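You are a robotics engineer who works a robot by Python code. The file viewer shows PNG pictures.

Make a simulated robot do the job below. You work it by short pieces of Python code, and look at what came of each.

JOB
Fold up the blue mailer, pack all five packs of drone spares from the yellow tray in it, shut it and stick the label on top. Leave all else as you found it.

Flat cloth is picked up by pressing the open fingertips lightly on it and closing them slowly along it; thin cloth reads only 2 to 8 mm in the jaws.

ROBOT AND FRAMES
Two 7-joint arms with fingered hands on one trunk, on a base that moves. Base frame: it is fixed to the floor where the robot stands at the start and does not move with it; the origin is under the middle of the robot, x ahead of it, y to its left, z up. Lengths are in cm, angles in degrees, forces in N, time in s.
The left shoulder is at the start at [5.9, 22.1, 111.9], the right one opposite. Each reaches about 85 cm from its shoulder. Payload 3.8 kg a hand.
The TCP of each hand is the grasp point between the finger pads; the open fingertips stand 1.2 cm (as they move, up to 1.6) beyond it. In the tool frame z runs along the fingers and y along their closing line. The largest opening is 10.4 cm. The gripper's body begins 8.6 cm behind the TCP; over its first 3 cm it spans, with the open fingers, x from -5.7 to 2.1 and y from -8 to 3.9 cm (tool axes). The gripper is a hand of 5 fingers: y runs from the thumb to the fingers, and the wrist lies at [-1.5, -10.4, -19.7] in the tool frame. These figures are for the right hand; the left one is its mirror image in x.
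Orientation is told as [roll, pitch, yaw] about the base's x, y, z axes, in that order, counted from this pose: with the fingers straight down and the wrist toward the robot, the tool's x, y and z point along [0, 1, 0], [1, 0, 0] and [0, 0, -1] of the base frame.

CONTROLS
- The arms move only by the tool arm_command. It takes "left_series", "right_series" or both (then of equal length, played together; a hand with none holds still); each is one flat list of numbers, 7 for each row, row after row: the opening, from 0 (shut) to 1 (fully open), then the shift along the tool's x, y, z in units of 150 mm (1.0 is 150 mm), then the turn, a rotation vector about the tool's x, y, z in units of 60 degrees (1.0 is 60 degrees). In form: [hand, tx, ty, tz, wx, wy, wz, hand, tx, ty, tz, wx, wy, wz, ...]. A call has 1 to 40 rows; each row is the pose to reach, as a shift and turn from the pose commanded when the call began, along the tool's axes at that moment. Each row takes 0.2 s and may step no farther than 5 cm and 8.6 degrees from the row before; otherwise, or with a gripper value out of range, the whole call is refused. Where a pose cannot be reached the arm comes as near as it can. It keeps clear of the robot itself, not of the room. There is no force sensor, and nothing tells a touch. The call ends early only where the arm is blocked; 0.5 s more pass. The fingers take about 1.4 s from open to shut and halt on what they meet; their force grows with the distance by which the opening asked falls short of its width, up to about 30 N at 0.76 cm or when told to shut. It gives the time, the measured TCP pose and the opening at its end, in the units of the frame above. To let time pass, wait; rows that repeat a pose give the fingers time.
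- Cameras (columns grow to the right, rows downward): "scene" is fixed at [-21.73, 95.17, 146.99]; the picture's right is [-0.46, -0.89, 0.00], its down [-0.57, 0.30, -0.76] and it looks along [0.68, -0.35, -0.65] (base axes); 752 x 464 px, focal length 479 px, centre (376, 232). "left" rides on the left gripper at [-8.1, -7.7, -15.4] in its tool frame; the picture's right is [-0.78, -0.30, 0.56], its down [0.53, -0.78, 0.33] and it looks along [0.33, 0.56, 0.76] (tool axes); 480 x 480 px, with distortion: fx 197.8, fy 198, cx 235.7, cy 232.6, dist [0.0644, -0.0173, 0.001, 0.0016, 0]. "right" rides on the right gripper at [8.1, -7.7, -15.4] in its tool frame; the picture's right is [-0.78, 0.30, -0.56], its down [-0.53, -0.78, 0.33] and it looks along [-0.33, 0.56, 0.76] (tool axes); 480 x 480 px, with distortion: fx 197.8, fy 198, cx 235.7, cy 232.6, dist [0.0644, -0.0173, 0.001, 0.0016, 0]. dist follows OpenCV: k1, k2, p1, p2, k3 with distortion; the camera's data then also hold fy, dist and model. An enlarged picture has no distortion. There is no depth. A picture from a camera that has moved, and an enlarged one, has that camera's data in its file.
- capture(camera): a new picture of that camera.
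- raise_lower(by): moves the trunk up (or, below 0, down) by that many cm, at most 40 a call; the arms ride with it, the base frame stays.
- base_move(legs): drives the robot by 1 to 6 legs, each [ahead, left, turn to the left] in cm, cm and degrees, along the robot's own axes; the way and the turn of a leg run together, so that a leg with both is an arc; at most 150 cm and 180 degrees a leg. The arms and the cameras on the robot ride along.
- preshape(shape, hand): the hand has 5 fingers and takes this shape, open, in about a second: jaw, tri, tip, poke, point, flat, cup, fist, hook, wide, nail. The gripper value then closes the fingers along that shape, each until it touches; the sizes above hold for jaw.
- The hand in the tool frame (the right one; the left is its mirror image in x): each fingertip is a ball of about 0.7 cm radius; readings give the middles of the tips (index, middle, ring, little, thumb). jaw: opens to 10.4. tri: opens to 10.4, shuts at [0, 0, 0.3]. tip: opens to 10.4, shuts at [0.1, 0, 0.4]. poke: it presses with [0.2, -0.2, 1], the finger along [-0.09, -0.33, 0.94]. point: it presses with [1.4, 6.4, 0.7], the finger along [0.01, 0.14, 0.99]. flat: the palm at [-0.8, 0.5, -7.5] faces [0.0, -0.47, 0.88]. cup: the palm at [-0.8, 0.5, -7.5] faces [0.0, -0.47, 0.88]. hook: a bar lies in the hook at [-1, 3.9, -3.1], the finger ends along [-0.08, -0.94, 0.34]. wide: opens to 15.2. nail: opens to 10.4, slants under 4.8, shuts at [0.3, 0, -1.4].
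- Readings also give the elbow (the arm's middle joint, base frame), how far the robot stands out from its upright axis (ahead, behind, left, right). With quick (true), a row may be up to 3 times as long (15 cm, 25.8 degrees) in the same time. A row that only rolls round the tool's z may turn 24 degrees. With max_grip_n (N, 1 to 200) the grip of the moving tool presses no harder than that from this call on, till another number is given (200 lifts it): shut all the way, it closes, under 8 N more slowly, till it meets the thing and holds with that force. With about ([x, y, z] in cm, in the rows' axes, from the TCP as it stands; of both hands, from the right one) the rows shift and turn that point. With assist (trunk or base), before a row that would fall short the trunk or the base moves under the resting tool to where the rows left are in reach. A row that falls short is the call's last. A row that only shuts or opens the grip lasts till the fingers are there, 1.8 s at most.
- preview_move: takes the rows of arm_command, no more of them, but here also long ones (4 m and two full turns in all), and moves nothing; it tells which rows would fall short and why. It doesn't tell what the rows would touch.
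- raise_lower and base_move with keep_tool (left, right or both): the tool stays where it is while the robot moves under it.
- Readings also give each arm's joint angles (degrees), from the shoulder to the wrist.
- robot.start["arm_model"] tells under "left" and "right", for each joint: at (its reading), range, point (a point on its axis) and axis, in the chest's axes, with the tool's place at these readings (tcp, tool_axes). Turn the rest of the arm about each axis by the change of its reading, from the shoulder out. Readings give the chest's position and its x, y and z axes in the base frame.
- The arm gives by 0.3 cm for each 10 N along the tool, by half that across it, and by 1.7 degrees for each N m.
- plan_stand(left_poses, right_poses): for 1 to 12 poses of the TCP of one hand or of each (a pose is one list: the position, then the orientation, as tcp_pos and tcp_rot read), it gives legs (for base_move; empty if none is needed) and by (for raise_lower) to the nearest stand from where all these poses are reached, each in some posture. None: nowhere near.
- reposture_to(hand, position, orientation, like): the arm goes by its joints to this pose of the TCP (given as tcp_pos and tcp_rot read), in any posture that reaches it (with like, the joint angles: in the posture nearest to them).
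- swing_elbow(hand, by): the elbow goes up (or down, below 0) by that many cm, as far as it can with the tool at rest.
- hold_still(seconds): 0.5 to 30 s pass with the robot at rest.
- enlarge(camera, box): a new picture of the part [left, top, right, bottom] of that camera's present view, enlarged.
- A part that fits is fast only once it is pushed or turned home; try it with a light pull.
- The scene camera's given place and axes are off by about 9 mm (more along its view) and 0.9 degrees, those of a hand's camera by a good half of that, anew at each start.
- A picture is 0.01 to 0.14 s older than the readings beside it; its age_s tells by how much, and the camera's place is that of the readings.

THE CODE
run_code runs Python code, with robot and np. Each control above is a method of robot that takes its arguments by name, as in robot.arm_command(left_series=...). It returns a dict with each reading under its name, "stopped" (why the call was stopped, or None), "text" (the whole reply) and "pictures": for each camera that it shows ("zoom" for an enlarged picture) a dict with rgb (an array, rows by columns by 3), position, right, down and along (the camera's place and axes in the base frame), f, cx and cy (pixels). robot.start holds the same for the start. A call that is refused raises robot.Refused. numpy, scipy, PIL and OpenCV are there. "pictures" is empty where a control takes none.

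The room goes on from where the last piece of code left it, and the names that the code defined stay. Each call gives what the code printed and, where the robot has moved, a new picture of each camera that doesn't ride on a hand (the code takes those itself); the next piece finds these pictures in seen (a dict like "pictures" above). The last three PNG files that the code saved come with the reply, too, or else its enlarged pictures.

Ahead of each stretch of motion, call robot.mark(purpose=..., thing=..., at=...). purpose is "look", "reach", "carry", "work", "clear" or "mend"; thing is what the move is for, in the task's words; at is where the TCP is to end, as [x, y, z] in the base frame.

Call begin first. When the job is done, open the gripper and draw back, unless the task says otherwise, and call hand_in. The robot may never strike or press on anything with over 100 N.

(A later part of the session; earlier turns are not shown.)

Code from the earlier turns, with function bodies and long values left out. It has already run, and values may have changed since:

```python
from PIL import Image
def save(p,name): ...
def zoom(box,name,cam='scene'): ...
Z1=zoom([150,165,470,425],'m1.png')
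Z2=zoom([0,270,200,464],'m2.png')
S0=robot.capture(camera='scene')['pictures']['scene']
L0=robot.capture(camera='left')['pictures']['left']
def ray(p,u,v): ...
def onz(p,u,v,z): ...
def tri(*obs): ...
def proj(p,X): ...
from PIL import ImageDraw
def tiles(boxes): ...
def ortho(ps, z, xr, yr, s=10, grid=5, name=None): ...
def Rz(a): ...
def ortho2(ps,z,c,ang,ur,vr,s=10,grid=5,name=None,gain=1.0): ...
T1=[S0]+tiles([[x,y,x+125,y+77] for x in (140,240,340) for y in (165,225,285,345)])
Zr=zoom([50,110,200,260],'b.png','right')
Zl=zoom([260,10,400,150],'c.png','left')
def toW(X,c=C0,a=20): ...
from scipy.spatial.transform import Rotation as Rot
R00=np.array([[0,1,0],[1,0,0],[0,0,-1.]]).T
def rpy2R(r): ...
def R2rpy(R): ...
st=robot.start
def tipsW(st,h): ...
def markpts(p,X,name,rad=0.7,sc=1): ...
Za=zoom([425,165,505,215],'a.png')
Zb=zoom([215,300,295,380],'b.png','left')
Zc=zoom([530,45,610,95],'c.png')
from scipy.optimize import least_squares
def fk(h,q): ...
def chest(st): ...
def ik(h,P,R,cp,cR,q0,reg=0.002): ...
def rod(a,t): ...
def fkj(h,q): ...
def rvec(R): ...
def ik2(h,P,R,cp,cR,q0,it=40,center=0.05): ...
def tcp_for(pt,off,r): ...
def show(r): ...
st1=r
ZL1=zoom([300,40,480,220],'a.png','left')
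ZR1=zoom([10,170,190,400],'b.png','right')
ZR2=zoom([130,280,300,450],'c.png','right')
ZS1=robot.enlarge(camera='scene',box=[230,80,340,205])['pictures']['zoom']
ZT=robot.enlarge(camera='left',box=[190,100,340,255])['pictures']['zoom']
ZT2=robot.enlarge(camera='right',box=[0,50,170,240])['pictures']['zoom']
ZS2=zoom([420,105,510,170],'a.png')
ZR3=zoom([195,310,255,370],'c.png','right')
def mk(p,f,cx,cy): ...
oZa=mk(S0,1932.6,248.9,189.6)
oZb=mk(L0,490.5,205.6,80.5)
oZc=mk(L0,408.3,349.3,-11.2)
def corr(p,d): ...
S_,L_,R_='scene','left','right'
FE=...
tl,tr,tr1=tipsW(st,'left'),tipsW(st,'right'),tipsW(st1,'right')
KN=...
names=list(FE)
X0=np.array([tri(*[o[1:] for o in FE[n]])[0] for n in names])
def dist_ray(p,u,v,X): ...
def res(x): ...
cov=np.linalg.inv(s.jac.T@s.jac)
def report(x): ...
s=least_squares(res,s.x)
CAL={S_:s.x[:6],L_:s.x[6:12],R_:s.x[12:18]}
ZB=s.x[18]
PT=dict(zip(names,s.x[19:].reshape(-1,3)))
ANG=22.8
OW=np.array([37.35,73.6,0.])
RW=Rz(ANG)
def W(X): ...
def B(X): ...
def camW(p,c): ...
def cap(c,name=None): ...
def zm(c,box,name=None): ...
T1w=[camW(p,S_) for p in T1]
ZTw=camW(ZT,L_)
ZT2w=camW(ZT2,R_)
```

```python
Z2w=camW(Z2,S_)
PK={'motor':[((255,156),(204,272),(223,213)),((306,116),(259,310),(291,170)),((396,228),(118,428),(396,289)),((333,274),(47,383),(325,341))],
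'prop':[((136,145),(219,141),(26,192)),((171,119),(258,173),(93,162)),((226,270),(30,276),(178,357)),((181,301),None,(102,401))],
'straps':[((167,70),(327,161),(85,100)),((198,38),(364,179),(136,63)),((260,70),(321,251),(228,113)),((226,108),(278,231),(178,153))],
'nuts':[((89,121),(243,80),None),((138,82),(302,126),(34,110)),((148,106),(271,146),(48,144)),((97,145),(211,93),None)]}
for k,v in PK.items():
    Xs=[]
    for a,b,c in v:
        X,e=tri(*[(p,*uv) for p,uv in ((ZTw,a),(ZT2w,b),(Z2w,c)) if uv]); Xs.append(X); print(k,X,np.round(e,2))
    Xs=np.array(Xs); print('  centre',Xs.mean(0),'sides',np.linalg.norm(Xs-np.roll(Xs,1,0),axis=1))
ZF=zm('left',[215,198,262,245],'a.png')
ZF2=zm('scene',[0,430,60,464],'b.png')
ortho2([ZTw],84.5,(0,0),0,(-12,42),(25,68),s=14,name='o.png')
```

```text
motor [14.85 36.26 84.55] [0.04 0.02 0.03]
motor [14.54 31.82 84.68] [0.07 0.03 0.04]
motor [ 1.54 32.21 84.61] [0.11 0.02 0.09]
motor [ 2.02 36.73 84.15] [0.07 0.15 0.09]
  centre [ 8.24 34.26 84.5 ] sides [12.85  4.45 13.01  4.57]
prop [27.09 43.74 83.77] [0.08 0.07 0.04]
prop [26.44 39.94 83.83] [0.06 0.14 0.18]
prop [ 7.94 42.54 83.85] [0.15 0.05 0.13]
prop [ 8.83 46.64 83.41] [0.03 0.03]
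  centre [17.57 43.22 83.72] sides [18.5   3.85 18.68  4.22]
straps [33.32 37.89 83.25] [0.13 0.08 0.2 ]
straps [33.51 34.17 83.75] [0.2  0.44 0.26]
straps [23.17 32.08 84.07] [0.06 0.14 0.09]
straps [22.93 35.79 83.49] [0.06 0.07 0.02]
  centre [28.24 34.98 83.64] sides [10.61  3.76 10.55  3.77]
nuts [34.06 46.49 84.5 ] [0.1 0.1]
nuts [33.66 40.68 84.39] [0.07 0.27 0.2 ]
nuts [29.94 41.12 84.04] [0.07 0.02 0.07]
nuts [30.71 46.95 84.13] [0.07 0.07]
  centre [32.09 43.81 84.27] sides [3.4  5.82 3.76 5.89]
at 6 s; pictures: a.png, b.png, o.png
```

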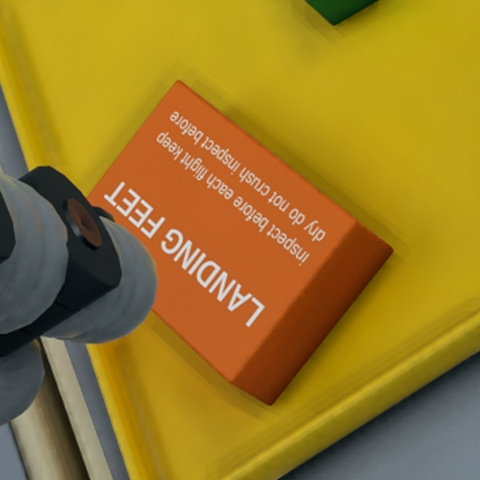

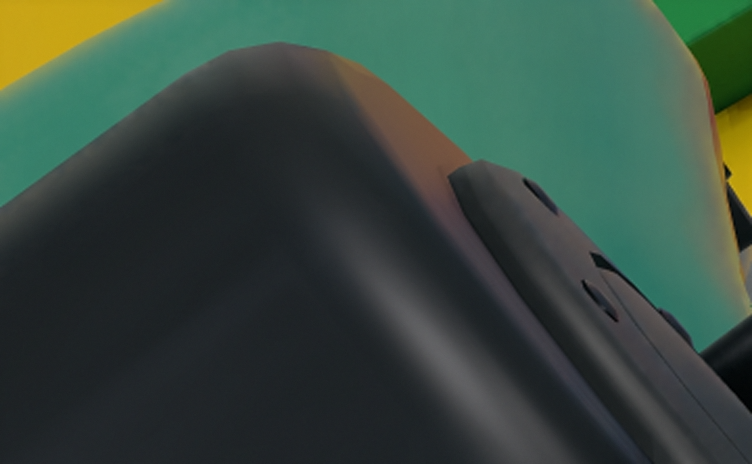

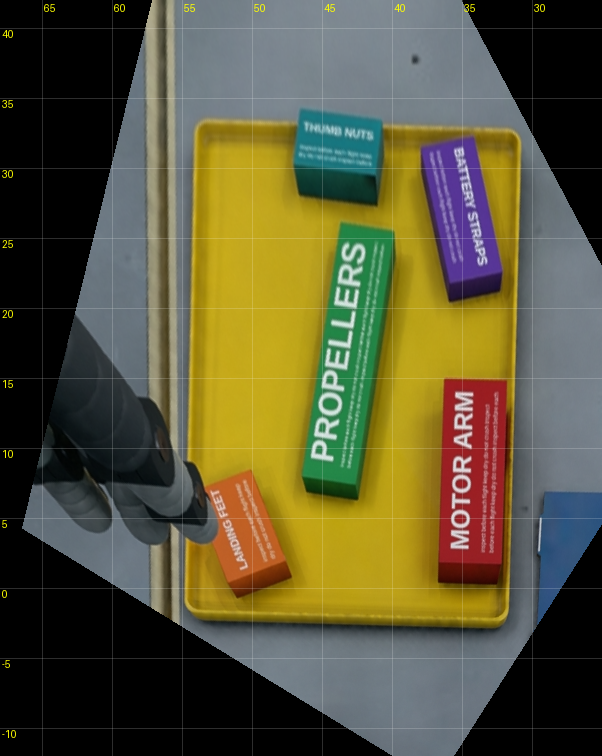

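```python
from scipy.spatial.transform import Slerp
ZT_=82.03
def RWr(r): return rpy2R(r)       # orientation in the table frame
def poseW(r,h): return W(r[h+'_tcp_pos']), RW.T@rpy2R(r[h+'_tcp_rot'])
CMD={}
def sync(r,hs=('left','right')):
    for h in hs:
        P,R=poseW(r,h); CMD[h]=[P,R,CMD[h][2] if h in CMD else 1.0]
LAST=[st1]; sync(st1)
CMD['left'][1]=RWr([0,0,0]); CMD['right'][1]=RWr([0,0,0])
def tips(h,r=None):
    r=r or LAST[0]; P,R=poseW(r,h); return P+np.array(r[h+'_fingertips'])@R.T
def rep(r=None):
    r=r or LAST[0]
    for h in ('left','right'):
        P,R=poseW(r,h); print(h,P,R2rpy(R).round(1),'err',P-CMD[h][0],round(float(np.degrees(np.linalg.norm(rvec(R@CMD[h][1].T)))),1),'w',r[h+'_grip_width'],r[h+'_shape'],'q',np.round(r[h+'_joint angles']).astype(int),'elb',W(r[h+'_elbow']).round(0))
    print('t',r['t'],'stopped',r['stopped'])
def asR(r): 
    r=np.array(r,float); return r if r.shape==(3,3) else RWr(r)
def dense(h,wps,step,ang,smooth,start=None):
    # wps: (P, rot or None, opening or None[, step]); returns rows (P,R,g)
    P0,R0_,g0=start or CMD[h]; Ps=[np.array(P0)]; Rs=[R0_]; gs=[g0]; T=[0.]
    for w in wps:
        P=Ps[-1] if w[0] is None else np.array(w[0],float); R=Rs[-1] if len(w)<2 or w[1] is None else asR(w[1]); g=gs[-1] if len(w)<3 or w[2] is None else w[2]
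        sp=w[3] if len(w)>3 else step
        T.append(T[-1]+max(np.linalg.norm(P-Ps[-1])/sp,np.degrees(np.linalg.norm(rvec(R@Rs[-1].T)))/ang,abs(g-gs[-1])/0.15,1e-3)); Ps.append(P); Rs.append(R); gs.append(g)
    return np.array(T),np.array(Ps),Rs,np.array(gs)
def sample(D,n,smooth):
    T,Ps,Rs,gs=D; t=np.linspace(0,T[-1],n+1); P=np.stack([np.interp(t,T,Ps[:,i]) for i in range(3)],1)
    for _ in range(smooth): P[1:-1]=0.25*P[:-2]+0.5*P[1:-1]+0.25*P[2:]
    R=Slerp(T,Rot.from_matrix(np.array(Rs)))(np.clip(t,0,T[-1])).as_matrix(); g=np.interp(t,T,gs)
    return [(P[i],R[i],g[i]) for i in range(1,n+1)]
def series(h,rows):
    P0,R0_,_=CMD[h]; out=[]
    for P,R,g in rows: out+=[float(np.clip(g,0,1))]+list(R0_.T@(P-P0)/15)+list(np.degrees(Rot.from_matrix(R0_.T@R).as_rotvec())/60)
    return [float(x) for x in out]
def plan(left=None,right=None,step=3.5,ang=7.5,smooth=0):
    D={h:dense(h,w,step,ang,smooth) for h,w in (('left',left),('right',right)) if w}
    n=max(1,int(np.ceil(max(d[0][-1] for d in D.values())-1e-6)))
    return {h:sample(d,n,smooth) for h,d in D.items()}
def preview(pl):
    n=len(next(iter(pl.values()))); idx=np.unique(np.linspace(0,n-1,min(n,40)).round().astype(int))
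    r=robot.preview_move(**{h+'_series':series(h,[rows[i] for i in idx]) for h,rows in pl.items()}); print(n,'rows:',r['text'][:900]); return r
def run(pl,**kw):
    n=len(next(iter(pl.values())))
    k=int(np.ceil(n/40)); cuts=np.linspace(0,n,k+1).round().astype(int)
    for a,b in zip(cuts[:-1],cuts[1:]):
        r=robot.arm_command(**{h+'_series':series(h,rows[a:b]) for h,rows in pl.items()},**kw); LAST[0]=r
        for h,rows in pl.items(): CMD[h]=list(rows[b-1])
        head=r['text'].split('t: ')[0].strip()
        if head: print('NOTE',head[:600])
        if r['stopped']:
            print('STOPPED',r['stopped']); rep(r); sync(r,tuple(pl)); return r
    return r
def go(left=None,right=None,step=3.5,ang=7.5,smooth=0,**kw): return run(plan(left,right,step,ang,smooth),**kw)
def mark(purpose,thing,P): robot.mark(purpose=purpose,thing=thing,at=[round(float(x),1) for x in B(P)])
def shape(h,s_):
    r=robot.preshape(shape=s_,hand=h); LAST[0]=r; CMD[h][2]=1.0; return r
def chestW():
    c,R=chest(LAST[0]); return W(c),RW.T@R
def ikw(h,P,r,q0=None):
    c,R=chestW(); return ik2(h,P,asR(r),c,R,LAST[0][h+'_joint angles'] if q0 is None else q0)
# ---- blank model (box frame: u to the lid, v to the left, z=0 on the base's top)
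hu,hv,hw=8.25,12.5,7.75
def hinge(o,ax,deg):
    R=rod(np.array(ax,float),np.radians(deg)); o=np.array(o,float); M=np.eye(4); M[:3,:3]=R; M[:3,3]=o-R@o; return M
def P3(l): return np.array([[a,b,0,1.] for a,b in l])
BOX=dict(u=-0.35,v=0.1,yaw=-3.15,z=82.2,tilt=0,roll=0,front=0,back=0,lid=0,tuck=0,eFL=0,eFR=0,eBL=0,eBR=0,sL=0,sR=0,iL=0,iR=0,dL=0,dR=0)
def panels(b=None,**kw):
    b=dict(b or BOX,**kw); M0=np.eye(4); M0[:3,:3]=Rz(b['yaw'])@rod(np.array([0,-1.,0]),np.radians(b['tilt']))@rod(np.array([1.,0,0]),np.radians(b['roll'])); M0[:3,3]=[b['u'],b['v'],b['z']]
    o={}; 
    def add(n,M,l): o[n]=(M@P3(l).T).T[:,:3]
    add('base',M0,[(-hu,-12.65),(hu,-12.65),(hu,12.65),(-hu,12.65)])
    Mf=M0@hinge([-hu,0,0],[0,1,0],b['front']); add('front',Mf,[(-hu,-hv),(-hu-hw,-hv),(-hu-hw,hv),(-hu,hv)])
    Mb=M0@hinge([hu,0,0],[0,-1,0],b['back']); add('back',Mb,[(hu,-hv),(hu+hw,-hv),(hu+hw,hv),(hu,hv)])
    Ml=Mb@hinge([16.0,0,0],[0,-1,0],b['lid']); add('lid',Ml,[(16,-11.8),(32.2,-11.8),(32.2,11.8),(16,11.8)])
    Mt=Ml@hinge([32.2,0,0],[0,-1,0],b['tuck']); add('tuck',Mt,[(32.2,-11.4),(37.6,-11.3),(39.0,-10.6),(39.5,-9.2),(39.5,9.2),(39.0,10.6),(37.6,11.3),(32.2,11.4)])
    for S,s_ in (('L',1),('R',-1)):
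        add('eF'+S,Mf@hinge([0,s_*hv,0],[s_,0,0],b['eF'+S]),[(-8.5,s_*hv),(-8.5,s_*20.25),(-14.25,s_*20.25),(-15.45,s_*17.75),(-15.85,s_*hv)])
        add('eB'+S,Mb@hinge([0,s_*hv,0],[s_,0,0],b['eB'+S]),[(8.5,s_*hv),(8.5,s_*20.25),(14.25,s_*20.25),(15.45,s_*17.75),(15.85,s_*hv)])
        add('d'+S,Ml@hinge([0,s_*11.75,0],[s_,0,0],b['d'+S]),[(16.2,s_*11.75),(17.3,s_*14.2),(19.5,s_*16.5),(22.9,s_*18.6),(29.0,s_*18.6),(31.5,s_*11.75)])
        Ms=M0@hinge([0,s_*12.7,0],[s_,0,0],b['s'+S]); add('s'+S,Ms,[(-8.35,s_*12.7),(-8.35,s_*20.7),(8.35,s_*20.7),(8.35,s_*12.7)])
        Mi=Ms@hinge([0,s_*20.7,0],[s_,0,0],b['i'+S]/2)@hinge([0,s_*21.3,0],[s_,0,0],b['i'+S]/2); add('i'+S,Mi,[(-7.9,s_*21.3),(-7.55,s_*28.85),(7.55,s_*28.85),(7.9,s_*21.3)])
    return o
def over(p,name,b=None,only=None,sc=1,hands=(),**kw):
    I=Image.fromarray(p['rgb']).resize((p['rgb'].shape[1]*sc,p['rgb'].shape[0]*sc),Image.LANCZOS); d=ImageDraw.Draw(I)
    for n,X in panels(b,**kw).items():
        if only and n not in only: continue
        for a,c in zip(X,np.roll(X,-1,0)):
            L=np.linspace(a,c,8); dd=L-p['position']; ok=(dd@p['along'])/np.linalg.norm(dd,axis=1)>0.45
            if ok.sum()>1: d.line([tuple(x) for x in proj(p,L[ok])*sc],fill=(255,230,0),width=1)
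    I.save(name)
over(zm('scene',[150,165,470,425]),'a.png')
mark('reach','blue mailer front wall',[-26,-13,82])
r=shape('right','flat'); print(r['right_fingertips'],r['right_grip_width']); rep()
zm('scene',[200,0,400,200],'b.png')
```

```text
[[1.05, 9.3, -2.1], [-0.95, 10.1, -1.4], [-3.16, 9.38, -1.98], [-5.43, 7.28, -3.32], [4.97, 5.12, -4.36]] 0.0
left [-16.19  45.9  102.78] [ 0.1  0.1 -0.1] err [-0.    0.02  0.  ] 0.2 w 10.36 jaw q [ -2  44  43 123  58 -98  -2] elb [-51.  44. 101.]
right [ -1.66   8.41 112.05] [0.2 0.  0. ] err [0.01 0.04 0.  ] 0.2 w 0.0 flat q [ 109   10  -88   85 -112   87 -104] elb [-22. -24. 128.]
t 6.9 stopped None
at 7 s; pictures: scene, a.png, b.png
```

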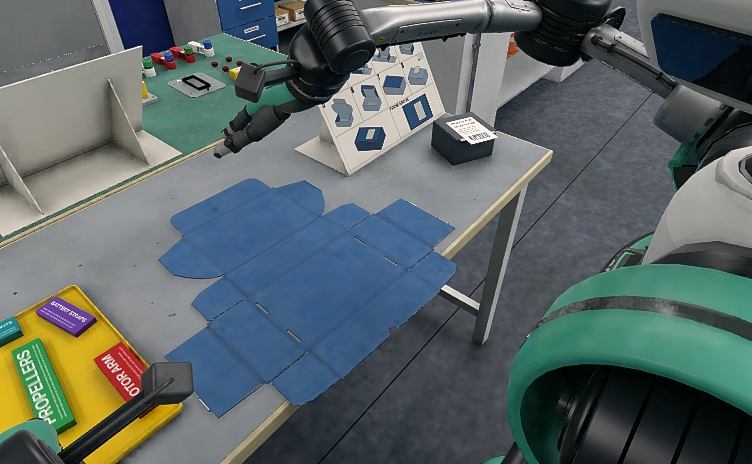

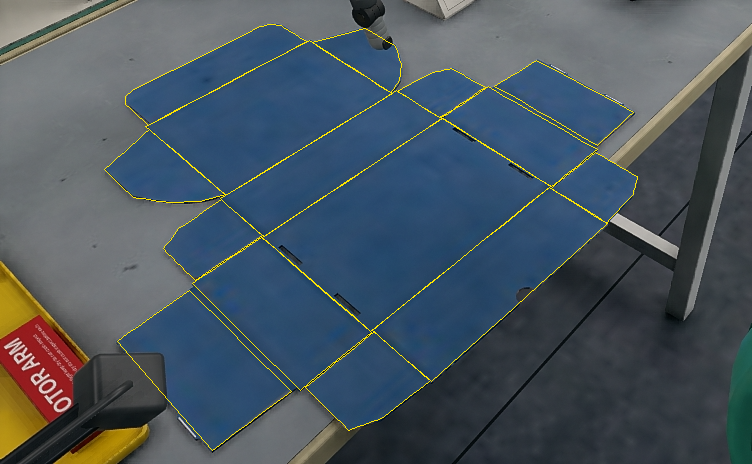

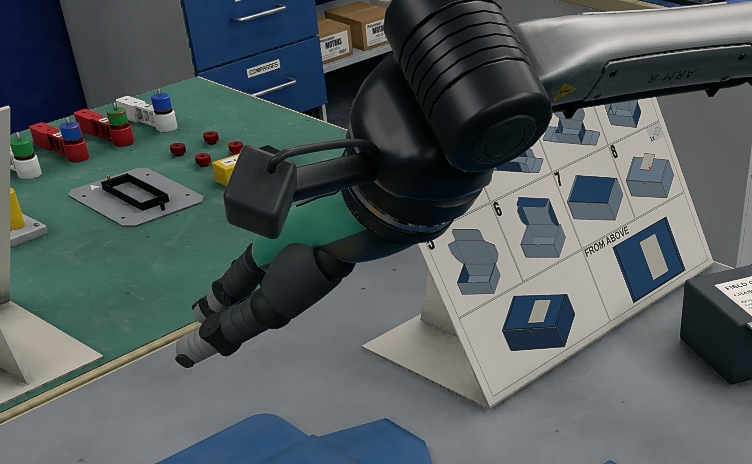

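```python
k=464/95; pz=corr(mk(S0,479*k,376-(590-376)*k,232+(232-47.5)*k),CAL[S_])
Pt=np.array(st['right_tcp_pos']); Rt=rpy2R(st['right_tcp_rot'])
def tool_on_x(p,u,v,x):
    o,d=ray(p,u,v); o=Rt.T@(o-Pt); d=Rt.T@d; return o+d*(x-o[0])/d[0]
for n,(u,v,x) in dict(mcp=(216,176,1.0),pip=(174,258,0.9),dip=(152,305,0.7),tip=(141,333,0.6),tbase=(328,185,0.5),tmid=(328,235,0.3),tmcp=(335,290,0),tip_=(336,372,0),ttip=(337,418,0),ringA=(386,85,-1.5),ringB=(497,142,-1.5),cam=(352,48,9),back=(290,115,-1.5)).items():
    print(n,tool_on_x(pz,u,v,x))
```

```text
mcp [ 1.    3.21 -7.8 ]
pip [ 0.9   4.59 -3.67]
dip [ 0.7   5.44 -1.15]
tip [0.6  5.8  0.34]
tbase [ 0.5  -2.52 -9.04]
tmid [ 0.3  -3.07 -7.06]
tmcp [ 0.   -3.98 -4.92]
tip_ [ 0.   -5.25 -1.71]
ttip [ 0.   -5.99  0.12]
ringA [ -1.5   -2.41 -12.81]
ringB [ -1.5   -8.51 -12.22]
cam [  9.    -9.   -17.27]
back [ -1.5    2.17 -10.35]
at 7 s; pictures: none, as the robot has not moved
```

```python
MCP=np.array([[1.0,3.0,-7.8],[-0.9,3.2,-8.0],[-2.7,2.9,-8.2],[-4.3,2.2,-8.6]]); FL=[8.6,9.4,8.9,7.5]
JO=np.array([[0.6,5.9,0.3],[-1.1,5.9,0.4],[-2.8,6,0],[-4.3,5.7,-1.9],[0,-6,0.2]]); JS=np.array([[0.6,0.7,0.4],[-1.1,0.7,0.4],[-2.7,0.8,0],[-4.2,1,-1.2],[0,-0.8,0.3]])
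FLAT=np.array([[1.05,9.3,-2.1],[-0.95,10.1,-1.4],[-3.16,9.38,-1.98],[-5.43,7.28,-3.32],[4.97,5.12,-4.36]])
def jaw(g): return JS+(JO-JS)*g
MIR=np.array([-1,1,1.])
def spheres(h,T):
    # T: tips of the right hand form; returns centres, radii, labels in the tool frame
    C=[];r=[];lb=[]
    def seg(a,b,ra,rb,n,l):
        for t in np.linspace(0,1,n): C.append(a+(b-a)*t); r.append(ra+(rb-ra)*t); lb.append(l)
    for i in range(4):
        a,b=MCP[i],T[i]; d=np.linalg.norm(b-a); e=(b-a)/d; n=np.array([0,e[2],-e[1]]); bul=0.42*np.sqrt(max(FL[i]**2-d*d,0))
        m=(a+b)/2+n*bul; seg(a,m,1.1,1.0,5,'f%d'%i); seg(m+(b-m)*0.2,b,0.95,0.7,5,'f%d'%i)
    tb=np.array([0.5,-2.5,-9.3]); seg(tb,tb+(T[4]-tb)*0.5,1.7,1.25,5,'th'); seg(tb+(T[4]-tb)*0.6,T[4],1.15,0.83,6,'th')
    for x in (0.3,-1.5,-3.3): seg(np.array([x,1.5,-9.3]),np.array([x,-3.5,-12]),1.6,2.2,4,'palm')
    ax=np.array([0,0.6,0.8]); b2=np.array([0,0.8,-0.6])
    for t in np.arange(0,6.28,0.785): C.append(np.array([-1.5,-5.8,-13.6])+2.6*(np.cos(t)*np.array([1.,0,0])+np.sin(t)*b2)); r.append(1.4); lb.append('ring')
    seg(np.array([-1.5,-8,-16.5]),np.array([-1.5,-10.4,-19.7]),3.8,4.8,2,'wrist'); seg(np.array([3,-8.5,-17]),np.array([8.6,-8.3,-16.5]),1.2,2.9,3,'cam')
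    C=np.array(C); return (C*MIR if h=='left' else C),np.array(r),np.array(lb)
def poly_dist(C,X):
    n=np.cross(X[1]-X[0],X[2]-X[1]); n/=np.linalg.norm(n); dpl=(C-X[0])@n; inside=np.ones(len(C),bool); best=np.full(len(C),1e9)
    for a,b in zip(X,np.roll(X,-1,0)):
        e=b-a; inside&=((C-a)@np.cross(n,e))>=0; t=np.clip((C-a)@e/(e@e),0,1); best=np.minimum(best,np.linalg.norm(C-a-t[:,None]*e,axis=1))
    return np.where(inside,np.abs(dpl),best)
def clear(h,T,P,R,pn,skip=(),table=True):
    C,r,lb=spheres(h,T); C=P+C@asR(R).T; out={}
    for n,X in pn.items():
        if n in skip: continue
        d=poly_dist(C,X)-r-0.08; i=d.argmin(); out[n]=(round(float(d[i]),1),str(lb[i]))
    if table:
        d=np.where(C[:,0]>-12,np.abs(C[:,2]-ZT_),np.hypot(C[:,0]+12,np.maximum(np.maximum(C[:,2]-ZT_,ZT_-2.5-C[:,2]),0)))-r; i=d.argmin(); out['table']=(round(float(d[i]),1),str(lb[i]))
    return out
def near(o,lim=1.5): return {k:v for k,v in o.items() if v[0]<lim}
def hh(TL,PL,RL,TR,PR,RR):
    a,ra,la=spheres('left',TL); b,rb,lb=spheres('right',TR); a=PL+a@asR(RL).T; b=PR+b@asR(RR).T
    d=np.linalg.norm(a[:,None]-b[None],axis=2)-ra[:,None]-rb[None]; i,j=np.unravel_index(d.argmin(),d.shape); return round(float(d.min()),1),str(la[i]),str(lb[j])
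def touch(h,T,off,pt,R,n,polys,far=5):
    # put tool point off at pt, then back off along n until the hand just touches the polygons
    C,r,lb=spheres(h,T); R=asR(R); P=np.array(pt,float)-R@off; Cw=C@R.T; n=np.array(n,float)
    for s_ in np.arange(far,-2,-0.05):
        if min((poly_dist(P+n*s_+Cw,X)-r-0.08).min() for X in polys)<=0: break
    return P+n*s_
def boxM(b=None):
    b=b or BOX; return Rz(b['yaw']),np.array([b['u'],b['v'],b['z']])
def bx(X,b=None): R,t=boxM(b); return np.array(X,float)@R.T+t
def bd(X,b=None): return np.array(X,float)@boxM(b)[0].T
PLh=np.array([2.2,5,83.2]); RLh=[0,0,-70]
RF=[0,-20,30]; qs=np.array([0,40,-30,130,20,-45,10.]); FR=[]
for a in (0,15,30,45,60,75,90,100,112,125):
    t=np.radians(a); e=np.array([-np.cos(t),0,np.sin(t)]); n=np.array([-np.sin(t),0,-np.cos(t)])
    pn=panels(front=a); P=touch('right',FLAT,FLAT[1],bx(np.array([-hu,-4,0])+e*5.8),RF,bd(n),[pn['front']]); FR.append((a,P))
    qs,er,pts,mg=ikw('right',P,RF,qs)
    print(a,P,near(clear('right',FLAT,P,RF,pn)),near(clear('left',jaw(0.5),PLh,RLh,pn,skip=('base',),table=False),2.5),hh(jaw(.5),PLh,RLh,FLAT,P,RF),qs.round(0),round(er,1),round(mg))
print(ikw('left',PLh,RLh))
```

```text
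0 [-22.88  -6.81  74.23] {'front': (-0.0, 'f3'), 'eFR': (1.2, 'f3')} {'back': (1.6, 'f2')} (17.0, 'f0', 'f1') [-25.  33. -30. 123. -13. -26.  26.] 0.0 21
15 [-23.25  -6.78  76.81] {'front': (-0.0, 'f3'), 'eFR': (1.4, 'f3')} {'back': (1.6, 'f2')} (17.0, 'f0', 'f1') [-23.  40. -34. 129. -16. -31.  35.] 0.0 15
30 [-22.88  -6.81  78.99] {'front': (-0.0, 'f3')} {'back': (1.6, 'f2')} (16.4, 'f0', 'f1') [-17.  46. -38. 133. -18. -36.  42.] 0.0 11
45 [-22.1   -6.85  80.61] {'front': (-0.0, 'f2')} {'back': (1.6, 'f2')} (15.5, 'f0', 'f1') [-12.  50. -41. 135. -16. -39.  47.] 0.0 9
60 [-21.11  -6.9   81.8 ] {'front': (-0.0, 'f2')} {'back': (1.6, 'f2')} (14.5, 'f0', 'f1') [ -6.  52. -44. 136. -14. -41.  48.] 0.0 8
75 [-19.84  -6.97  82.7 ] {'front': (-0.0, 'f2')} {'back': (1.6, 'f2')} (13.2, 'f0', 'f1') [ -2.  53. -46. 136. -11. -43.  49.] 0.0 8
90 [-18.34  -7.06  83.23] {'front': (-0.0, 'f2')} {'back': (1.6, 'f2')} (11.8, 'f0', 'f1') [  2.  53. -46. 135.  -7. -43.  48.] 0.0 9
100 [-17.21  -7.12  83.34] {'front': (-0.0, 'f2')} {'back': (1.6, 'f2')} (10.7, 'f0', 'f1') [  5.  53. -47. 133.  -5. -43.  48.] 0.0 11
112 [-15.94  -7.19  83.22] {'front': (-0.0, 'f2')} {'back': (1.6, 'f2')} (9.6, 'f0', 'f1') [  8.  53. -48. 131.  -3. -43.  47.] 0.0 13
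125 [-14.54  -7.26  82.73] {'front': (-0.0, 'f2')} {'back': (1.6, 'f2')} (8.4, 'f0', 'f1') [ 10.  51. -48. 129.  -1. -42.  46.] 0.0 15
(array([ 49.58,  20.67, -44.35,  71.19,  66.92, -67.34, -43.32]), np.float64(5.43927889832567e-13), array([[-50.52,  15.01, 120.38],
       [-50.53,  21.92, 120.39],
       [-44.76,  25.01, 114.56],
       [-29.29,  30.28, 101.94],
       [-19.09,  26.59, 100.78],
       [  0.04,  15.33, 102.93],
       [  1.17,  12.22,  98.54]]), np.float64(43.665561650384895))
at 7 s; pictures: none, as the robot has not moved
```

```python
Ppre=np.array([-26.5,-9.5,88.]); qpre,er,_,mg=ikw('right',Ppre,RF,np.array([-10,45,-38,133,-10,-40,40.])); print(qpre,er,mg)
c,Rc=chestW(); q0=np.array(LAST[0]['right_joint angles'])
for t in np.linspace(0,1,11):
    q=q0+(qpre-q0)*t; p,r_,pts,_=fkj('right',q); P=c+Rc@p; R=Rc@r_
    o=clear('right',FLAT,P,R,panels()); print(round(t,1),P,P+R@FLAT[1],min(v[0] for v in o.values()),(pts@Rc.T+c)[3].round(0))
```

```text
[-19.84  73.04 -35.46 143.   -21.84 -45.65  64.69] 11.56913172194868 1.0
0.0 [ -1.48   8.4  112.01] [  8.61   7.43 113.41] 30.4 [-22. -24. 128.]
0.1 [ -6.09  13.12 106.54] [  3.56  11.06 103.82] 20.6 [-22. -27. 122.]
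0.2 [ -9.95  15.97 105.28] [-2.82 13.98 98.21] 14.8 [-23. -31. 115.]
0.3 [-11.43  16.18 106.08] [-8.67 15.79 96.23] 13.1 [-26. -34. 110.]
0.4 [-10.64  13.7  106.51] [-12.69  16.12  96.77] 13.8 [-30. -37. 106.]
0.5 [ -8.91   9.09 105.  ] [-14.31  14.69  98.32] 13.3 [-34. -40. 103.]
0.6 [ -7.9    3.29 101.24] [-13.84  11.41  99.31] 6.7 [-39. -42. 102.]
0.7 [-8.8  -2.79 95.91] [-12.34   6.46  98.51] 6.9 [-44. -45. 102.]
0.8 [-12.08  -8.43  90.12] [-11.31   0.27  95.47] 7.6 [-48. -47. 104.]
0.9 [-17.59 -13.22  84.91] [-12.19  -6.57  90.52] 6.2 [-51. -48. 107.]
1.0 [-24.82 -17.09  81.05] [-15.99 -13.47  84.79] 1.8 [-53. -50. 110.]
at 7 s; pictures: none, as the robot has not moved
```

```python
def frontpath(RF,v0,angs,r0=5.8,verbose=True):
    qs=np.array([0,40,-30,130,20,-45,10.]); out=[]
    for a in angs:
        t=np.radians(a); e=np.array([-np.cos(t),0,np.sin(t)]); n=np.array([-np.sin(t),0,-np.cos(t)])
        pn=panels(front=a); P=touch('right',FLAT,FLAT[1],bx(np.array([-hu,v0,0])+e*r0),RF,bd(n),[pn['front'],pn['eFR']]); out.append((a,P))
        qs,er,pts,mg=ikw('right',P,RF,qs)
        if verbose: print(a,P,near(clear('right',FLAT,P,RF,pn)),qs.round(0),round(er,1),round(mg))
    return out
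for RF,v0 in (([15,-22,50],-2),([20,-25,60],0)):
    FR=frontpath(RF,v0,(0,30,60,90,112),r0=6.6)
    for d in ([-5.2,-1,0],[-5.2,-2,5],[-4,-4,9]):
        P=FR[0][1]+d; qs,er,pts,mg=ikw('right',P,RF,np.array([-10,45,-38,133,10,-40,10.])); print('  pre',P,near(clear('right',FLAT,P,RF,panels()),5),qs.round(0),round(er,1),round(mg))
```

```text
0 [-22.02  -7.11  73.69] {'front': (-0.0, 'f3'), 'eFR': (0.1, 'f3'), 'table': (1.3, 'f3')} [ 45.  62. -97. 110.  60.   6.   1.] 0.0 34
30 [-22.44  -7.09  78.44] {'front': (-0.0, 'f3'), 'eFR': (0.5, 'f3'), 'table': (1.3, 'f3')} [ 38.  68. -85. 120.  62.  -2.  -2.] 0.0 24
60 [-20.8   -7.18  81.91] {'front': (-0.0, 'f3'), 'eFR': (1.4, 'f3')} [ 41.  70. -82. 123.  71.  -6.  -7.] 0.0 21
90 [-18.33  -7.32  83.99] {'front': (-0.0, 'f3')} [ 40.  69. -75. 123.  83. -11. -16.] 0.0 21
112 [-15.65  -7.47  84.6 ] {'front': (-0.0, 'f3')} [ 36.  66. -66. 119.  90. -17. -23.] 0.0 25
  pre [-27.22  -8.11  73.69] {'front': (3.1, 'f3'), 'eFR': (3.4, 'f3')} [ 22.  67. -78. 117.  43.   4.   8.] 0.0 27
  pre [-27.22  -9.11  78.69] {'front': (1.2, 'f3'), 'eFR': (2.8, 'f3')} [ 24.  75. -76. 126.  52.   1.   2.] 0.0 18
  pre [-26.02 -11.11  82.69] {'front': (4.1, 'f3'), 'eFR': (4.3, 'f3')} [  62.   82. -110.  131.   50.    4.   12.] 0.0 13
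0 [-20.73  -5.96  72.63] {'front': (0.0, 'palm'), 'eFR': (-0.0, 'palm'), 'table': (0.8, 'f3')} [  4.  42. -37.  97. 106. -41. -70.] 0.0 47
30 [-21.57  -5.92  77.35] {'front': (-0.0, 'palm'), 'eFR': (0.2, 'palm'), 'table': (0.4, 'f3')} [ -1.  43. -30. 107.  98. -44. -59.] 0.0 37
60 [-20.29  -5.99  81.1 ] {'front': (-0.0, 'f3'), 'eFR': (1.2, 'f3')} [ -1.  42. -25. 112.  94. -48. -51.] 0.0 32
90 [-18.04  -6.11  83.63] {'front': (-0.0, 'f3')} [  3.  40. -23. 112.  92. -52. -47.] 0.0 32
112 [-15.38  -6.26  84.65] {'front': (-0.0, 'f3')} [  7.  37. -22. 108.  91. -56. -46.] 0.0 36
  pre [-25.93  -6.96  72.63] {'front': (2.9, 'f3'), 'eFR': (3.2, 'f3')} [  53.   59. -109.  104.   15.   19.   44.] 0.0 38
  pre [-25.93  -7.96  77.63] {'front': (0.1, 'f3'), 'eFR': (2.2, 'f3'), 'table': (4.8, 'f3')} [ -1.  59. -40. 114. 115. -31. -69.] 0.0 30
  pre [-24.73  -9.96  81.63] {'front': (2.9, 'f3'), 'eFR': (4.1, 'f3')} [ -4.  64. -32. 119. 116. -34. -65.] 0.0 25
at 7 s; pictures: none, as the robot has not moved
```

```python
def Ry(a): return rod(np.array([0,1.,0]),np.radians(a))
def Rx(a): return rod(np.array([1.,0,0]),np.radians(a))
def Rfl(psi,sig,rho=0): return Rz(psi)@Ry(sig)@Rx(rho)@Ry(-42)@R00
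for RF,v0 in ((Rfl(40,14,18),-2),(Rfl(45,18,25),-2)):
    print(R2rpy(RF))
    FR=frontpath(RF,v0,(0,30,60,90,112),r0=6.0)
    for d in ([-4.5,-1,0],[-4.5,-2,4],[-4,-4,7]):
        P=FR[0][1]+d; qs,er,pts,mg=ikw('right',P,RF,np.array([-10,45,-38,133,10,-40,10.])); print('  pre',P,P+RF@FLAT[1],near(clear('right',FLAT,P,RF,panels()),5),qs.round(0),round(er,1),round(mg))
```

```text
[ 19.48 -25.96  26.7 ]
0 [-23.02  -3.78  75.18] {'front': (-0.0, 'f1')} [-19.  39. -33. 118.  17. -10.  18.] 0.0 26
30 [-22.59  -3.8   79.23] {'front': (-0.0, 'f1')} [-20.  42. -31. 126.  14. -16.  23.] 0.0 18
60 [-20.93  -3.9   81.55] {'front': (-0.0, 'f2')} [-16.  44. -31. 128.  14. -19.  28.] 0.0 16
90 [-18.43  -4.03  82.88] {'front': (-0.0, 'f2')} [ -9.  46. -34. 127.  16. -22.  31.] 0.0 17
112 [-16.22  -4.15  83.02] {'front': (-0.0, 'f2')} [ -2.  47. -36. 125.  19. -22.  33.] 0.0 19
  pre [-27.52  -4.78  75.18] [-19.19  -2.11  80.5 ] {'front': (2.2, 'f2'), 'eFR': (4.2, 'f3')} [-30.  41. -30. 122.   5.  -6.  26.] 0.0 22
  pre [-27.52  -5.78  79.18] [-19.19  -3.11  84.5 ] {'front': (1.9, 'f2'), 'eFR': (3.3, 'f3')} [-33.  46. -25. 130.   4. -10.  30.] 0.0 14
  pre [-27.02  -7.78  82.18] [-18.69  -5.11  87.5 ] {'front': (4.0, 'f3'), 'eFR': (4.1, 'f3')} [-37.  52. -19. 136.   6. -11.  34.] 0.0 8
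[ 25.38 -20.31  27.45]
0 [-23.5   -4.05  75.79] {'front': (-0.0, 'f1'), 'eFR': (1.4, 'f3'), 'table': (1.4, 'f2')} [-13.  46. -37. 119.  32. -13.  16.] 0.0 25
30 [-23.12  -4.07  80.15] {'front': (-0.0, 'f1')} [-14.  49. -34. 127.  29. -19.  23.] 0.0 17
60 [-21.41  -4.16  82.56] {'front': (-0.0, 'f2')} [ -9.  51. -34. 129.  30. -22.  27.] 0.0 15
90 [-18.96  -4.3   83.89] {'front': (-0.0, 'f2')} [ -1.  53. -37. 128.  33. -24.  29.] 0.0 16
112 [-16.79  -4.42  84.07] {'front': (-0.0, 'f2')} [  5.  53. -39. 125.  37. -24.  28.] 0.0 19
  pre [-28.    -5.05  75.79] [-19.19  -2.11  80.1 ] {'front': (2.6, 'f2'), 'eFR': (4.1, 'f3')} [-22.  50. -35. 124.  19.  -9.  27.] 0.0 20
  pre [-28.    -6.05  79.79] [-19.19  -3.11  84.1 ] {'front': (1.5, 'f2'), 'eFR': (3.0, 'f3')} [-27.  55. -29. 132.  18. -12.  31.] 0.0 12
  pre [-27.5   -8.05  82.79] [-18.69  -5.11  87.1 ] {'front': (3.4, 'f3'), 'eFR': (3.5, 'f3')} [-31.  61. -21. 137.  21. -12.  35.] 0.0 7
at 7 s; pictures: none, as the robot has not moved
```

```python
RF=Rfl(40,17,18)
Ppre=np.array([-23.,-9.5,87.]); qpre,er,_,mg=ikw('right',Ppre,RF,np.array([-10,55,-32,133,15,-20,30.])); print(qpre,er,mg,Ppre+RF@FLAT[1])
for t in np.linspace(0,1,11):
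    q=q0+(qpre-q0)*t; p,r_,pts,_=fkj('right',q); P=c+Rc@p; R=Rc@r_
    o=clear('right',FLAT,P,R,panels()); print(round(t,1),P,P+R@FLAT[1],min(v[0] for v in o.values()),(pts@Rc.T+c)[3].round(0))
```

```text
[-26.68  65.05 -17.3  141.35  11.   -19.42  47.71] 2.28219748950447e-09 2.6486230196666156 [-14.46  -6.66  91.89]
0.0 [ -1.48   8.4  112.01] [  8.61   7.43 113.41] 30.4 [-22. -24. 128.]
0.1 [ -7.93  13.47 106.88] [  1.61  11.74 103.58] 20.5 [-22. -27. 121.]
0.2 [-13.06  16.46 106.82] [-6.48 15.15 99.08] 15.8 [-23. -30. 115.]
0.3 [-15.01  16.66 109.15] [-13.3   17.04  99.06] 16.1 [-25. -33. 109.]
0.4 [-13.99  14.16 110.98] [-17.41  17.04 101.77] 18.7 [-29. -35. 105.]
0.5 [-11.55   9.73 110.52] [-18.46  15.08 105.18] 15.7 [-34. -38. 102.]
0.6 [ -9.58   4.43 107.44] [-17.05  11.43 107.48] 9.8 [-40. -41. 100.]
0.7 [ -9.42  -0.73 102.44] [-14.44   6.68 107.43] 9.0 [-45. -43. 100.]
0.8 [-11.67  -4.97  96.69] [-12.17   1.6  104.53] 14.5 [-49. -45. 102.]
0.9 [-16.31  -7.91  91.26] [-11.75  -3.04  99.03] 13.7 [-53. -47. 104.]
1.0 [-23.   -9.5  87. ] [-14.46  -6.66  91.89] 8.2 [-55. -48. 108.]
at 7 s; pictures: none, as the robot has not moved
```

```python
Ppre=np.array([-26.8,-7.,82.]); qpre,er,_,mg=ikw('right',Ppre,RF,np.array([-25,55,-28,133,15,-15,30.])); print(qpre,er,mg,Ppre+RF@FLAT[1])
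mn=[]
for t in np.linspace(0,1,21):
    q=q0+(qpre-q0)*t; p,r_,pts,_=fkj('right',q); o=clear('right',FLAT,c+Rc@p,Rc@r_,panels()); mn.append(min(v[0] for v in o.values()))
print(mn)
if min(mn)>2.5:
    mark('reach','blue mailer front wall',Ppre)
    r=robot.reposture_to(hand='right',position=[float(x) for x in B(Ppre)],orientation=[float(x) for x in R2rpy(RW@RF)],like=[float(x) for x in qpre]); LAST[0]=r
    CMD['right']=[Ppre,RF,1.0]; rep(); print(r['text'][:200])
    over(cap('right'),'r.png')
```

```text
[-32.05  52.74 -23.43 136.76   3.11 -16.86  38.86] 1.7152156176284784e-11 7.2386175444592595 [-18.26  -4.16  86.89]
[30.4, 24.4, 19.6, 16.1, 14.1, 13.4, 13.8, 15.1, 16.5, 17.3, 13.2, 9.5, 6.7, 5.5, 7.4, 10.7, 11.5, 11.3, 11.1, 7.3, 3.5]
left [-16.22  45.88 102.79] [ 0.1  0.1 -0.1] err [-0.03  0.    0.01] 0.2 w 10.36 jaw q [ -2  44  43 123  58 -98  -2] elb [-51.  44. 101.]
right [-26.85  -6.88  81.89] [ 18.5 -23.   26.9] err [-0.05  0.12 -0.11] 0.3 w 0.0 flat q [-32  53 -24 137   2 -17  39] elb [-60. -45. 104.]
t 11.6 stopped None
t: 11.6
left_tcp_pos: [4.62, 109.61, 102.79]
left_tcp_rot: [0.1, 0.1, 22.7]
left_grip_width: 10.36
left_shape: jaw
left_fingertips: [[-0.56, 5.8, 0.31], [1.11, 5.99, 0.34], [2.79, 5.97, -0.01], [4.29,
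at 12 s; pictures: scene, r.png
```

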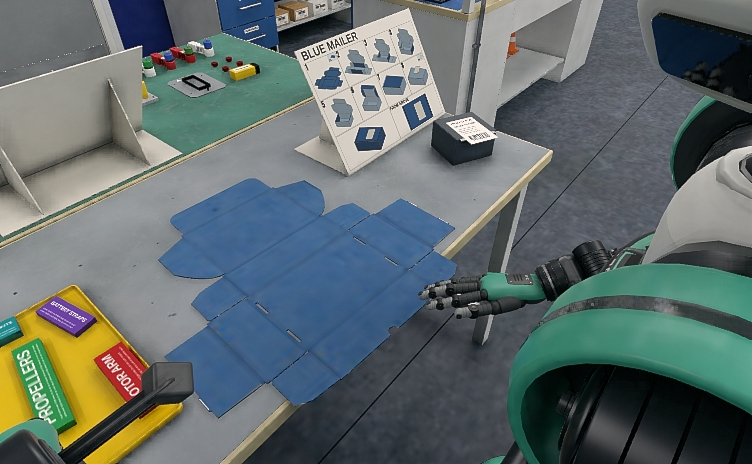

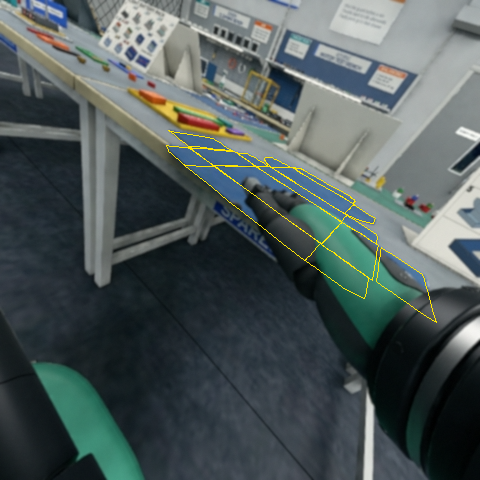

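```python
FR=frontpath(RF,-2,(0,15,30,45,60,75,90,102,114),r0=6.0,verbose=False); print(FR[0])
P0=FR[0][1]+[0,0,-0.6]
PLh=np.array([1.5,5,84.5])
pl=plan(left=[([-6,22,96],[0,0,-42],0.7),([0.5,7,88.5],[0,0,-68],0.5),(PLh,RLh,0.5,2.0)],right=[([-27.8,-5.5,78],),(P0+[-4.3,-1,0],),(P0,)],smooth=1)
preview(pl)
mark('reach','blue mailer base and front wall',PLh)
r=run(pl); rep(); print(r['left_fingertips']); print(tips('left')); print(tips('right'))
over(cap('left'),'l.png')
```

```text
(0, array([-23.23,  -3.95,  75.41]))
16 rows: every row is in reach
left fingertips at the last pose, as now bent (base frame): [[40.3, 74.0, 84.2], [41.6, 75.1, 84.1], [42.9, 76.2, 84.5], [43.8, 77.4, 86.4], [32.8, 83.0, 84.3]]
right fingertips at the last pose, as now bent (base frame): [[22.2, 67.1, 80.6], [24.7, 66.9, 80.3], [25.8, 64.9, 79.8], [26.2, 61.7, 79.1], [17.6, 64.6, 82.3]]
left [ 1.54  4.77 84.6 ] [  0.    0.1 -70.1] err [ 0.04 -0.23  0.1 ] 0.1 w 5.21 jaw q [ 45  16 -34  74  58 -75 -44] elb [-31.  28. 100.]
right [-23.3   -4.    74.78] [ 18.5 -23.1  26.9] err [-0.08 -0.05 -0.03] 0.3 w 0.0 flat q [-16  43 -37 119   3 -14  35] elb [-56. -41.  98.]
t 15.4 stopped None
[[-0.61, 3.22, 0.36], [1.07, 3.29, 0.34], [2.68, 3.42, 0.03], [4.28, 3.51, -1.19], [0.01, -3.45, 0.24]]
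[[ 2.06  1.53 84.23]
 [ 3.66  2.04 84.25]
 [ 5.22  2.46 84.56]
 [ 6.76  2.92 85.78]
 [ 0.37  8.01 84.37]]
[[-16.61  -0.19  80.73]
 [-14.39  -1.26  80.23]
 [-14.12  -3.58  79.78]
 [-14.97  -6.85  79.03]
 [-21.74  -0.62  82.26]]
at 15 s; pictures: scene, l.png
```

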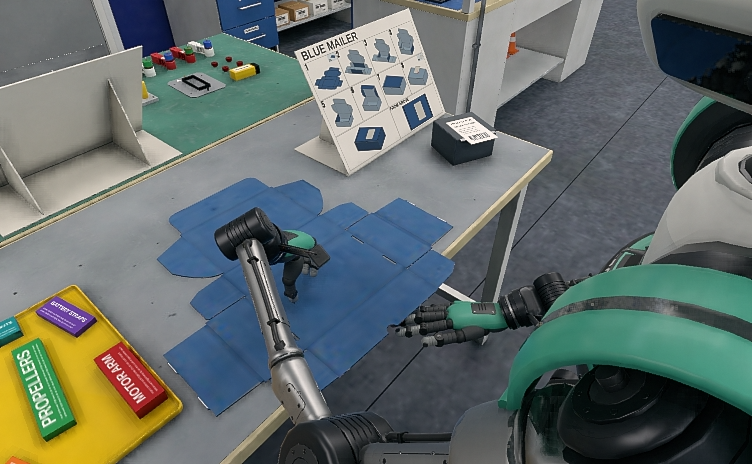

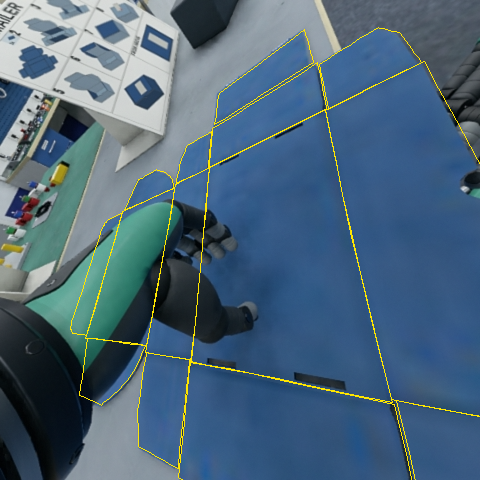

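```python
Sz=zm('scene',[150,165,470,425]); over(Sz,'a.png'); save(Sz,'b.png')
zm('scene',[360,270,560,380],'c.png')
```

```text
at 15 s; pictures: a.png, b.png, c.png
```

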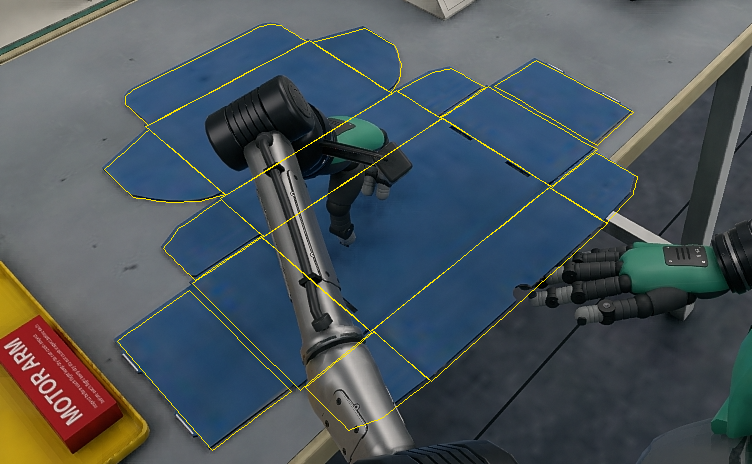

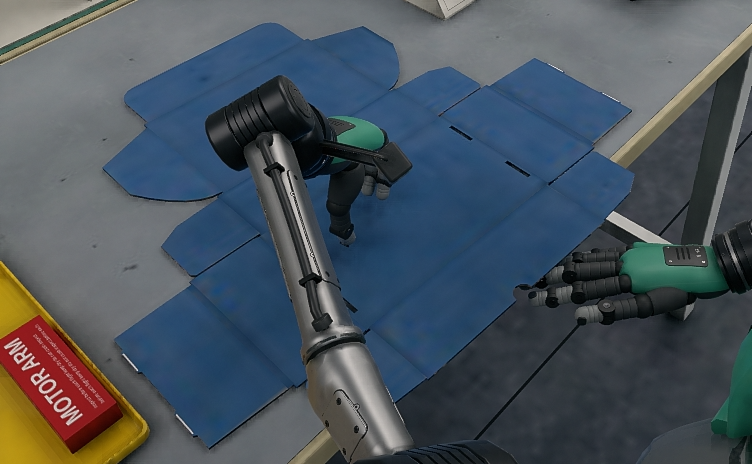

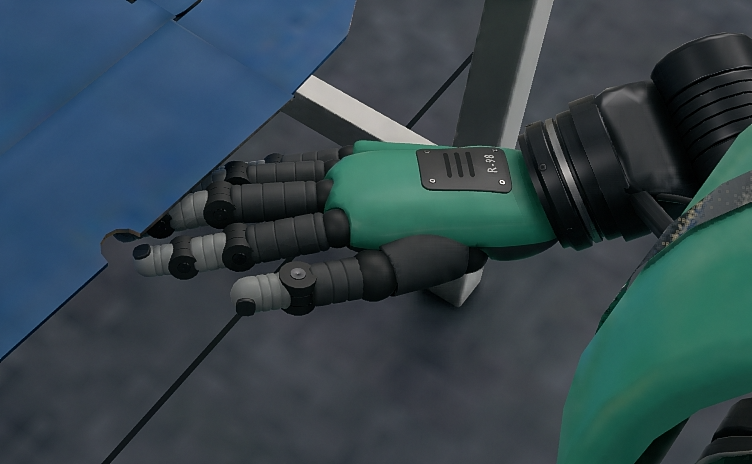

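```python
def fit(obs,keys,b=None,prior=30):
    b=dict(b or BOX); x0=np.array([b[k] for k in keys],float)
    def f(x):
        pn=panels(b,**dict(zip(keys,x))); return np.r_[np.concatenate([dist_ray(p,u,v,pn[n][i]) for p,n,i,u,v in obs]),(x-x0)/prior*0.02]
    s=least_squares(f,x0); e=np.linalg.norm(s.fun[:3*len(obs)].reshape(-1,3),axis=1); out=dict(zip(keys,[round(float(t),2) for t in s.x])); print(out,'res',e); return out
BOX.update(fit([(Sz,'iR',2,534,58),(Sz,'iR',1,631,110),(Sz,'iL',2,114,340),(Sz,'iL',1,208,447),(Sz,'dL',4,103,168)],['u','v','yaw']))
mark('work','hold the blue mailer base down',[1.5,5,83])
r=go(left=[([1.5,5,83.0],)],step=0.6); rep(); print(r['left_fingertips']); print(tips('left'))
```

```text
{'u': 0.12, 'v': 0.08, 'yaw': -3.11} res [0.1  0.09 0.1  0.09 0.07]
left [ 1.37  4.88 83.38] [  0.2  -0.2 -70. ] err [-0.13 -0.12  0.38] 0.3 w 5.16 jaw q [ 44  16 -34  73  58 -73 -45] elb [-31.  28. 100.]
right [-23.36  -4.01  74.81] [ 18.5 -23.2  26.9] err [-0.13 -0.06  0.  ] 0.3 w 0.0 flat q [-16  43 -37 119   3 -14  35] elb [-56. -41.  98.]
t 16.5 stopped None
[[-0.6, 3.16, 0.48], [1.07, 3.29, 0.34], [2.68, 3.42, 0.03], [4.28, 3.51, -1.19], [0.01, -3.45, 0.24]]
[[ 1.89  1.71 82.91]
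 [ 3.5   2.15 83.06]
 [ 5.06  2.58 83.37]
 [ 6.59  3.05 84.6 ]
 [ 0.2   8.13 83.13]]
at 16 s; pictures: scene
```

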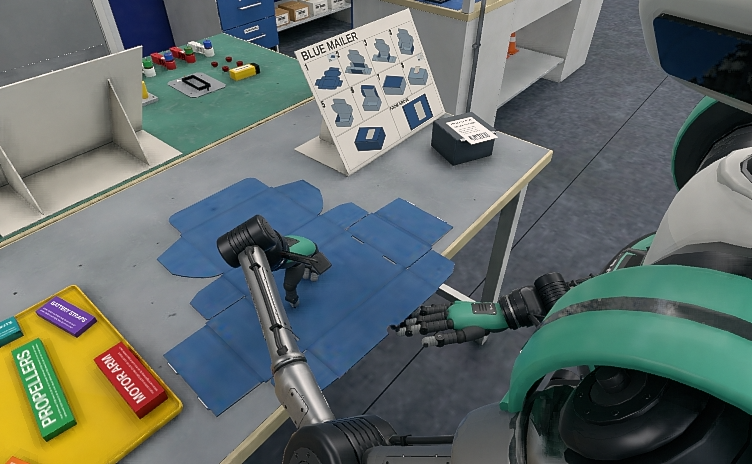

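```python
FR=dict(frontpath(RF,-2,(0,15,30,45,60,70,80,90,102,114,122,130,138),r0=6.0,verbose=False))
pl=plan(right=[(FR[a],) for a in (15,30,45,60,70,80,90,102,114)],step=1.3)
mark('work','fold the blue mailer front wall',FR[114])
r=run(pl); rep()
over(cap('left'),'a.png',front=114); over(zm('scene',[200,200,470,420]),'b.png',front=114)
r=go(right=[(FR[a],) for a in (102,90,80,70)],step=2); 
over(cap('left'),'c.png',front=90)
```

```text
left [ 1.52  4.81 83.54] [  0.4   0.1 -70. ] err [ 0.02 -0.19  0.54] 0.4 w 5.19 jaw q [ 44  16 -34  73  58 -73 -45] elb [-31.  28. 100.]
right [-15.76  -4.44  83.53] [ 18.7 -23.3  26.8] err [-0.07 -0.07  0.13] 0.4 w 0.0 flat q [  2  49 -39 125  20 -26  35] elb [-50. -43. 100.]
t 19.2 stopped None
at 20 s; pictures: scene, a.png, b.png, c.png
```

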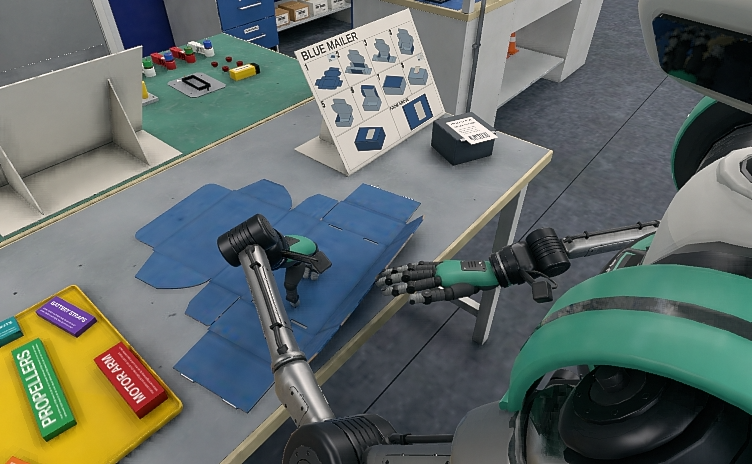

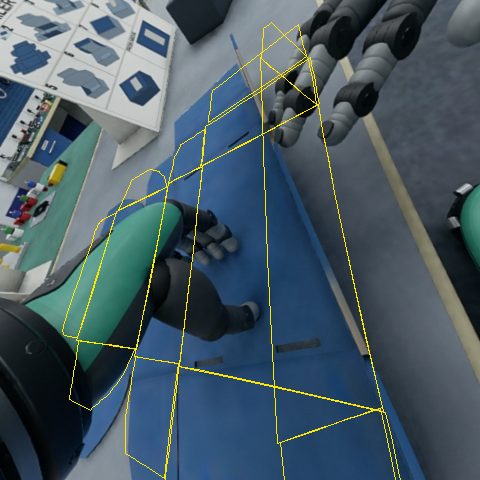

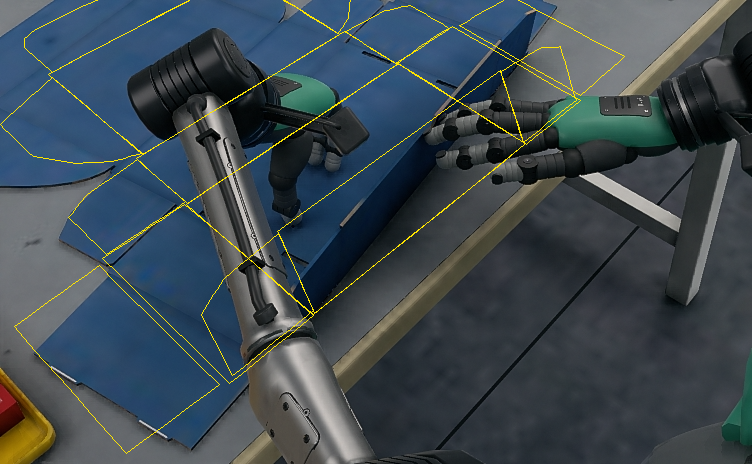

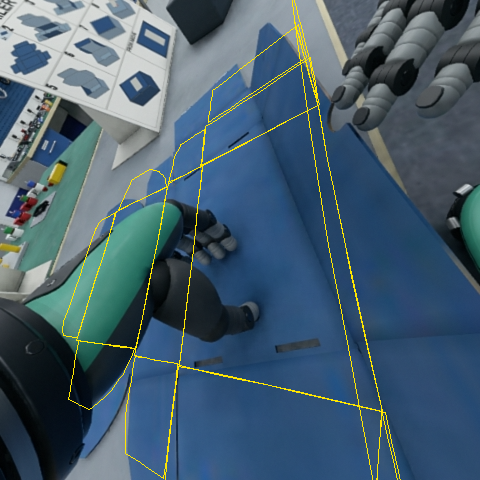

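```python
Sz=zm('scene',[120,165,440,425],'a.png'); Lz=cap('left','b.png'); rep(); print(tips('left'))
Lz2=zm('left',[150,180,350,380],'c.png')
```

```text
left [ 1.49  4.82 83.52] [  0.3   0.1 -70. ] err [-0.01 -0.18  0.52] 0.3 w 5.31 jaw q [ 44  16 -34  73  58 -73 -45] elb [-31.  28. 100.]
right [-19.85  -4.14  82.53] [ 18.5 -23.3  27.1] err [ 0.09 -0.01 -0.01] 0.3 w 0.0 flat q [ -8  49 -36 130  12 -25  37] elb [-53. -43. 100.]
t 20.3 stopped None
[[ 2.15  1.52 83.14]
 [ 3.63  2.09 83.18]
 [ 5.18  2.52 83.5 ]
 [ 6.71  2.98 84.73]
 [ 0.2   8.12 83.21]]
at 20 s; pictures: a.png, b.png, c.png
```

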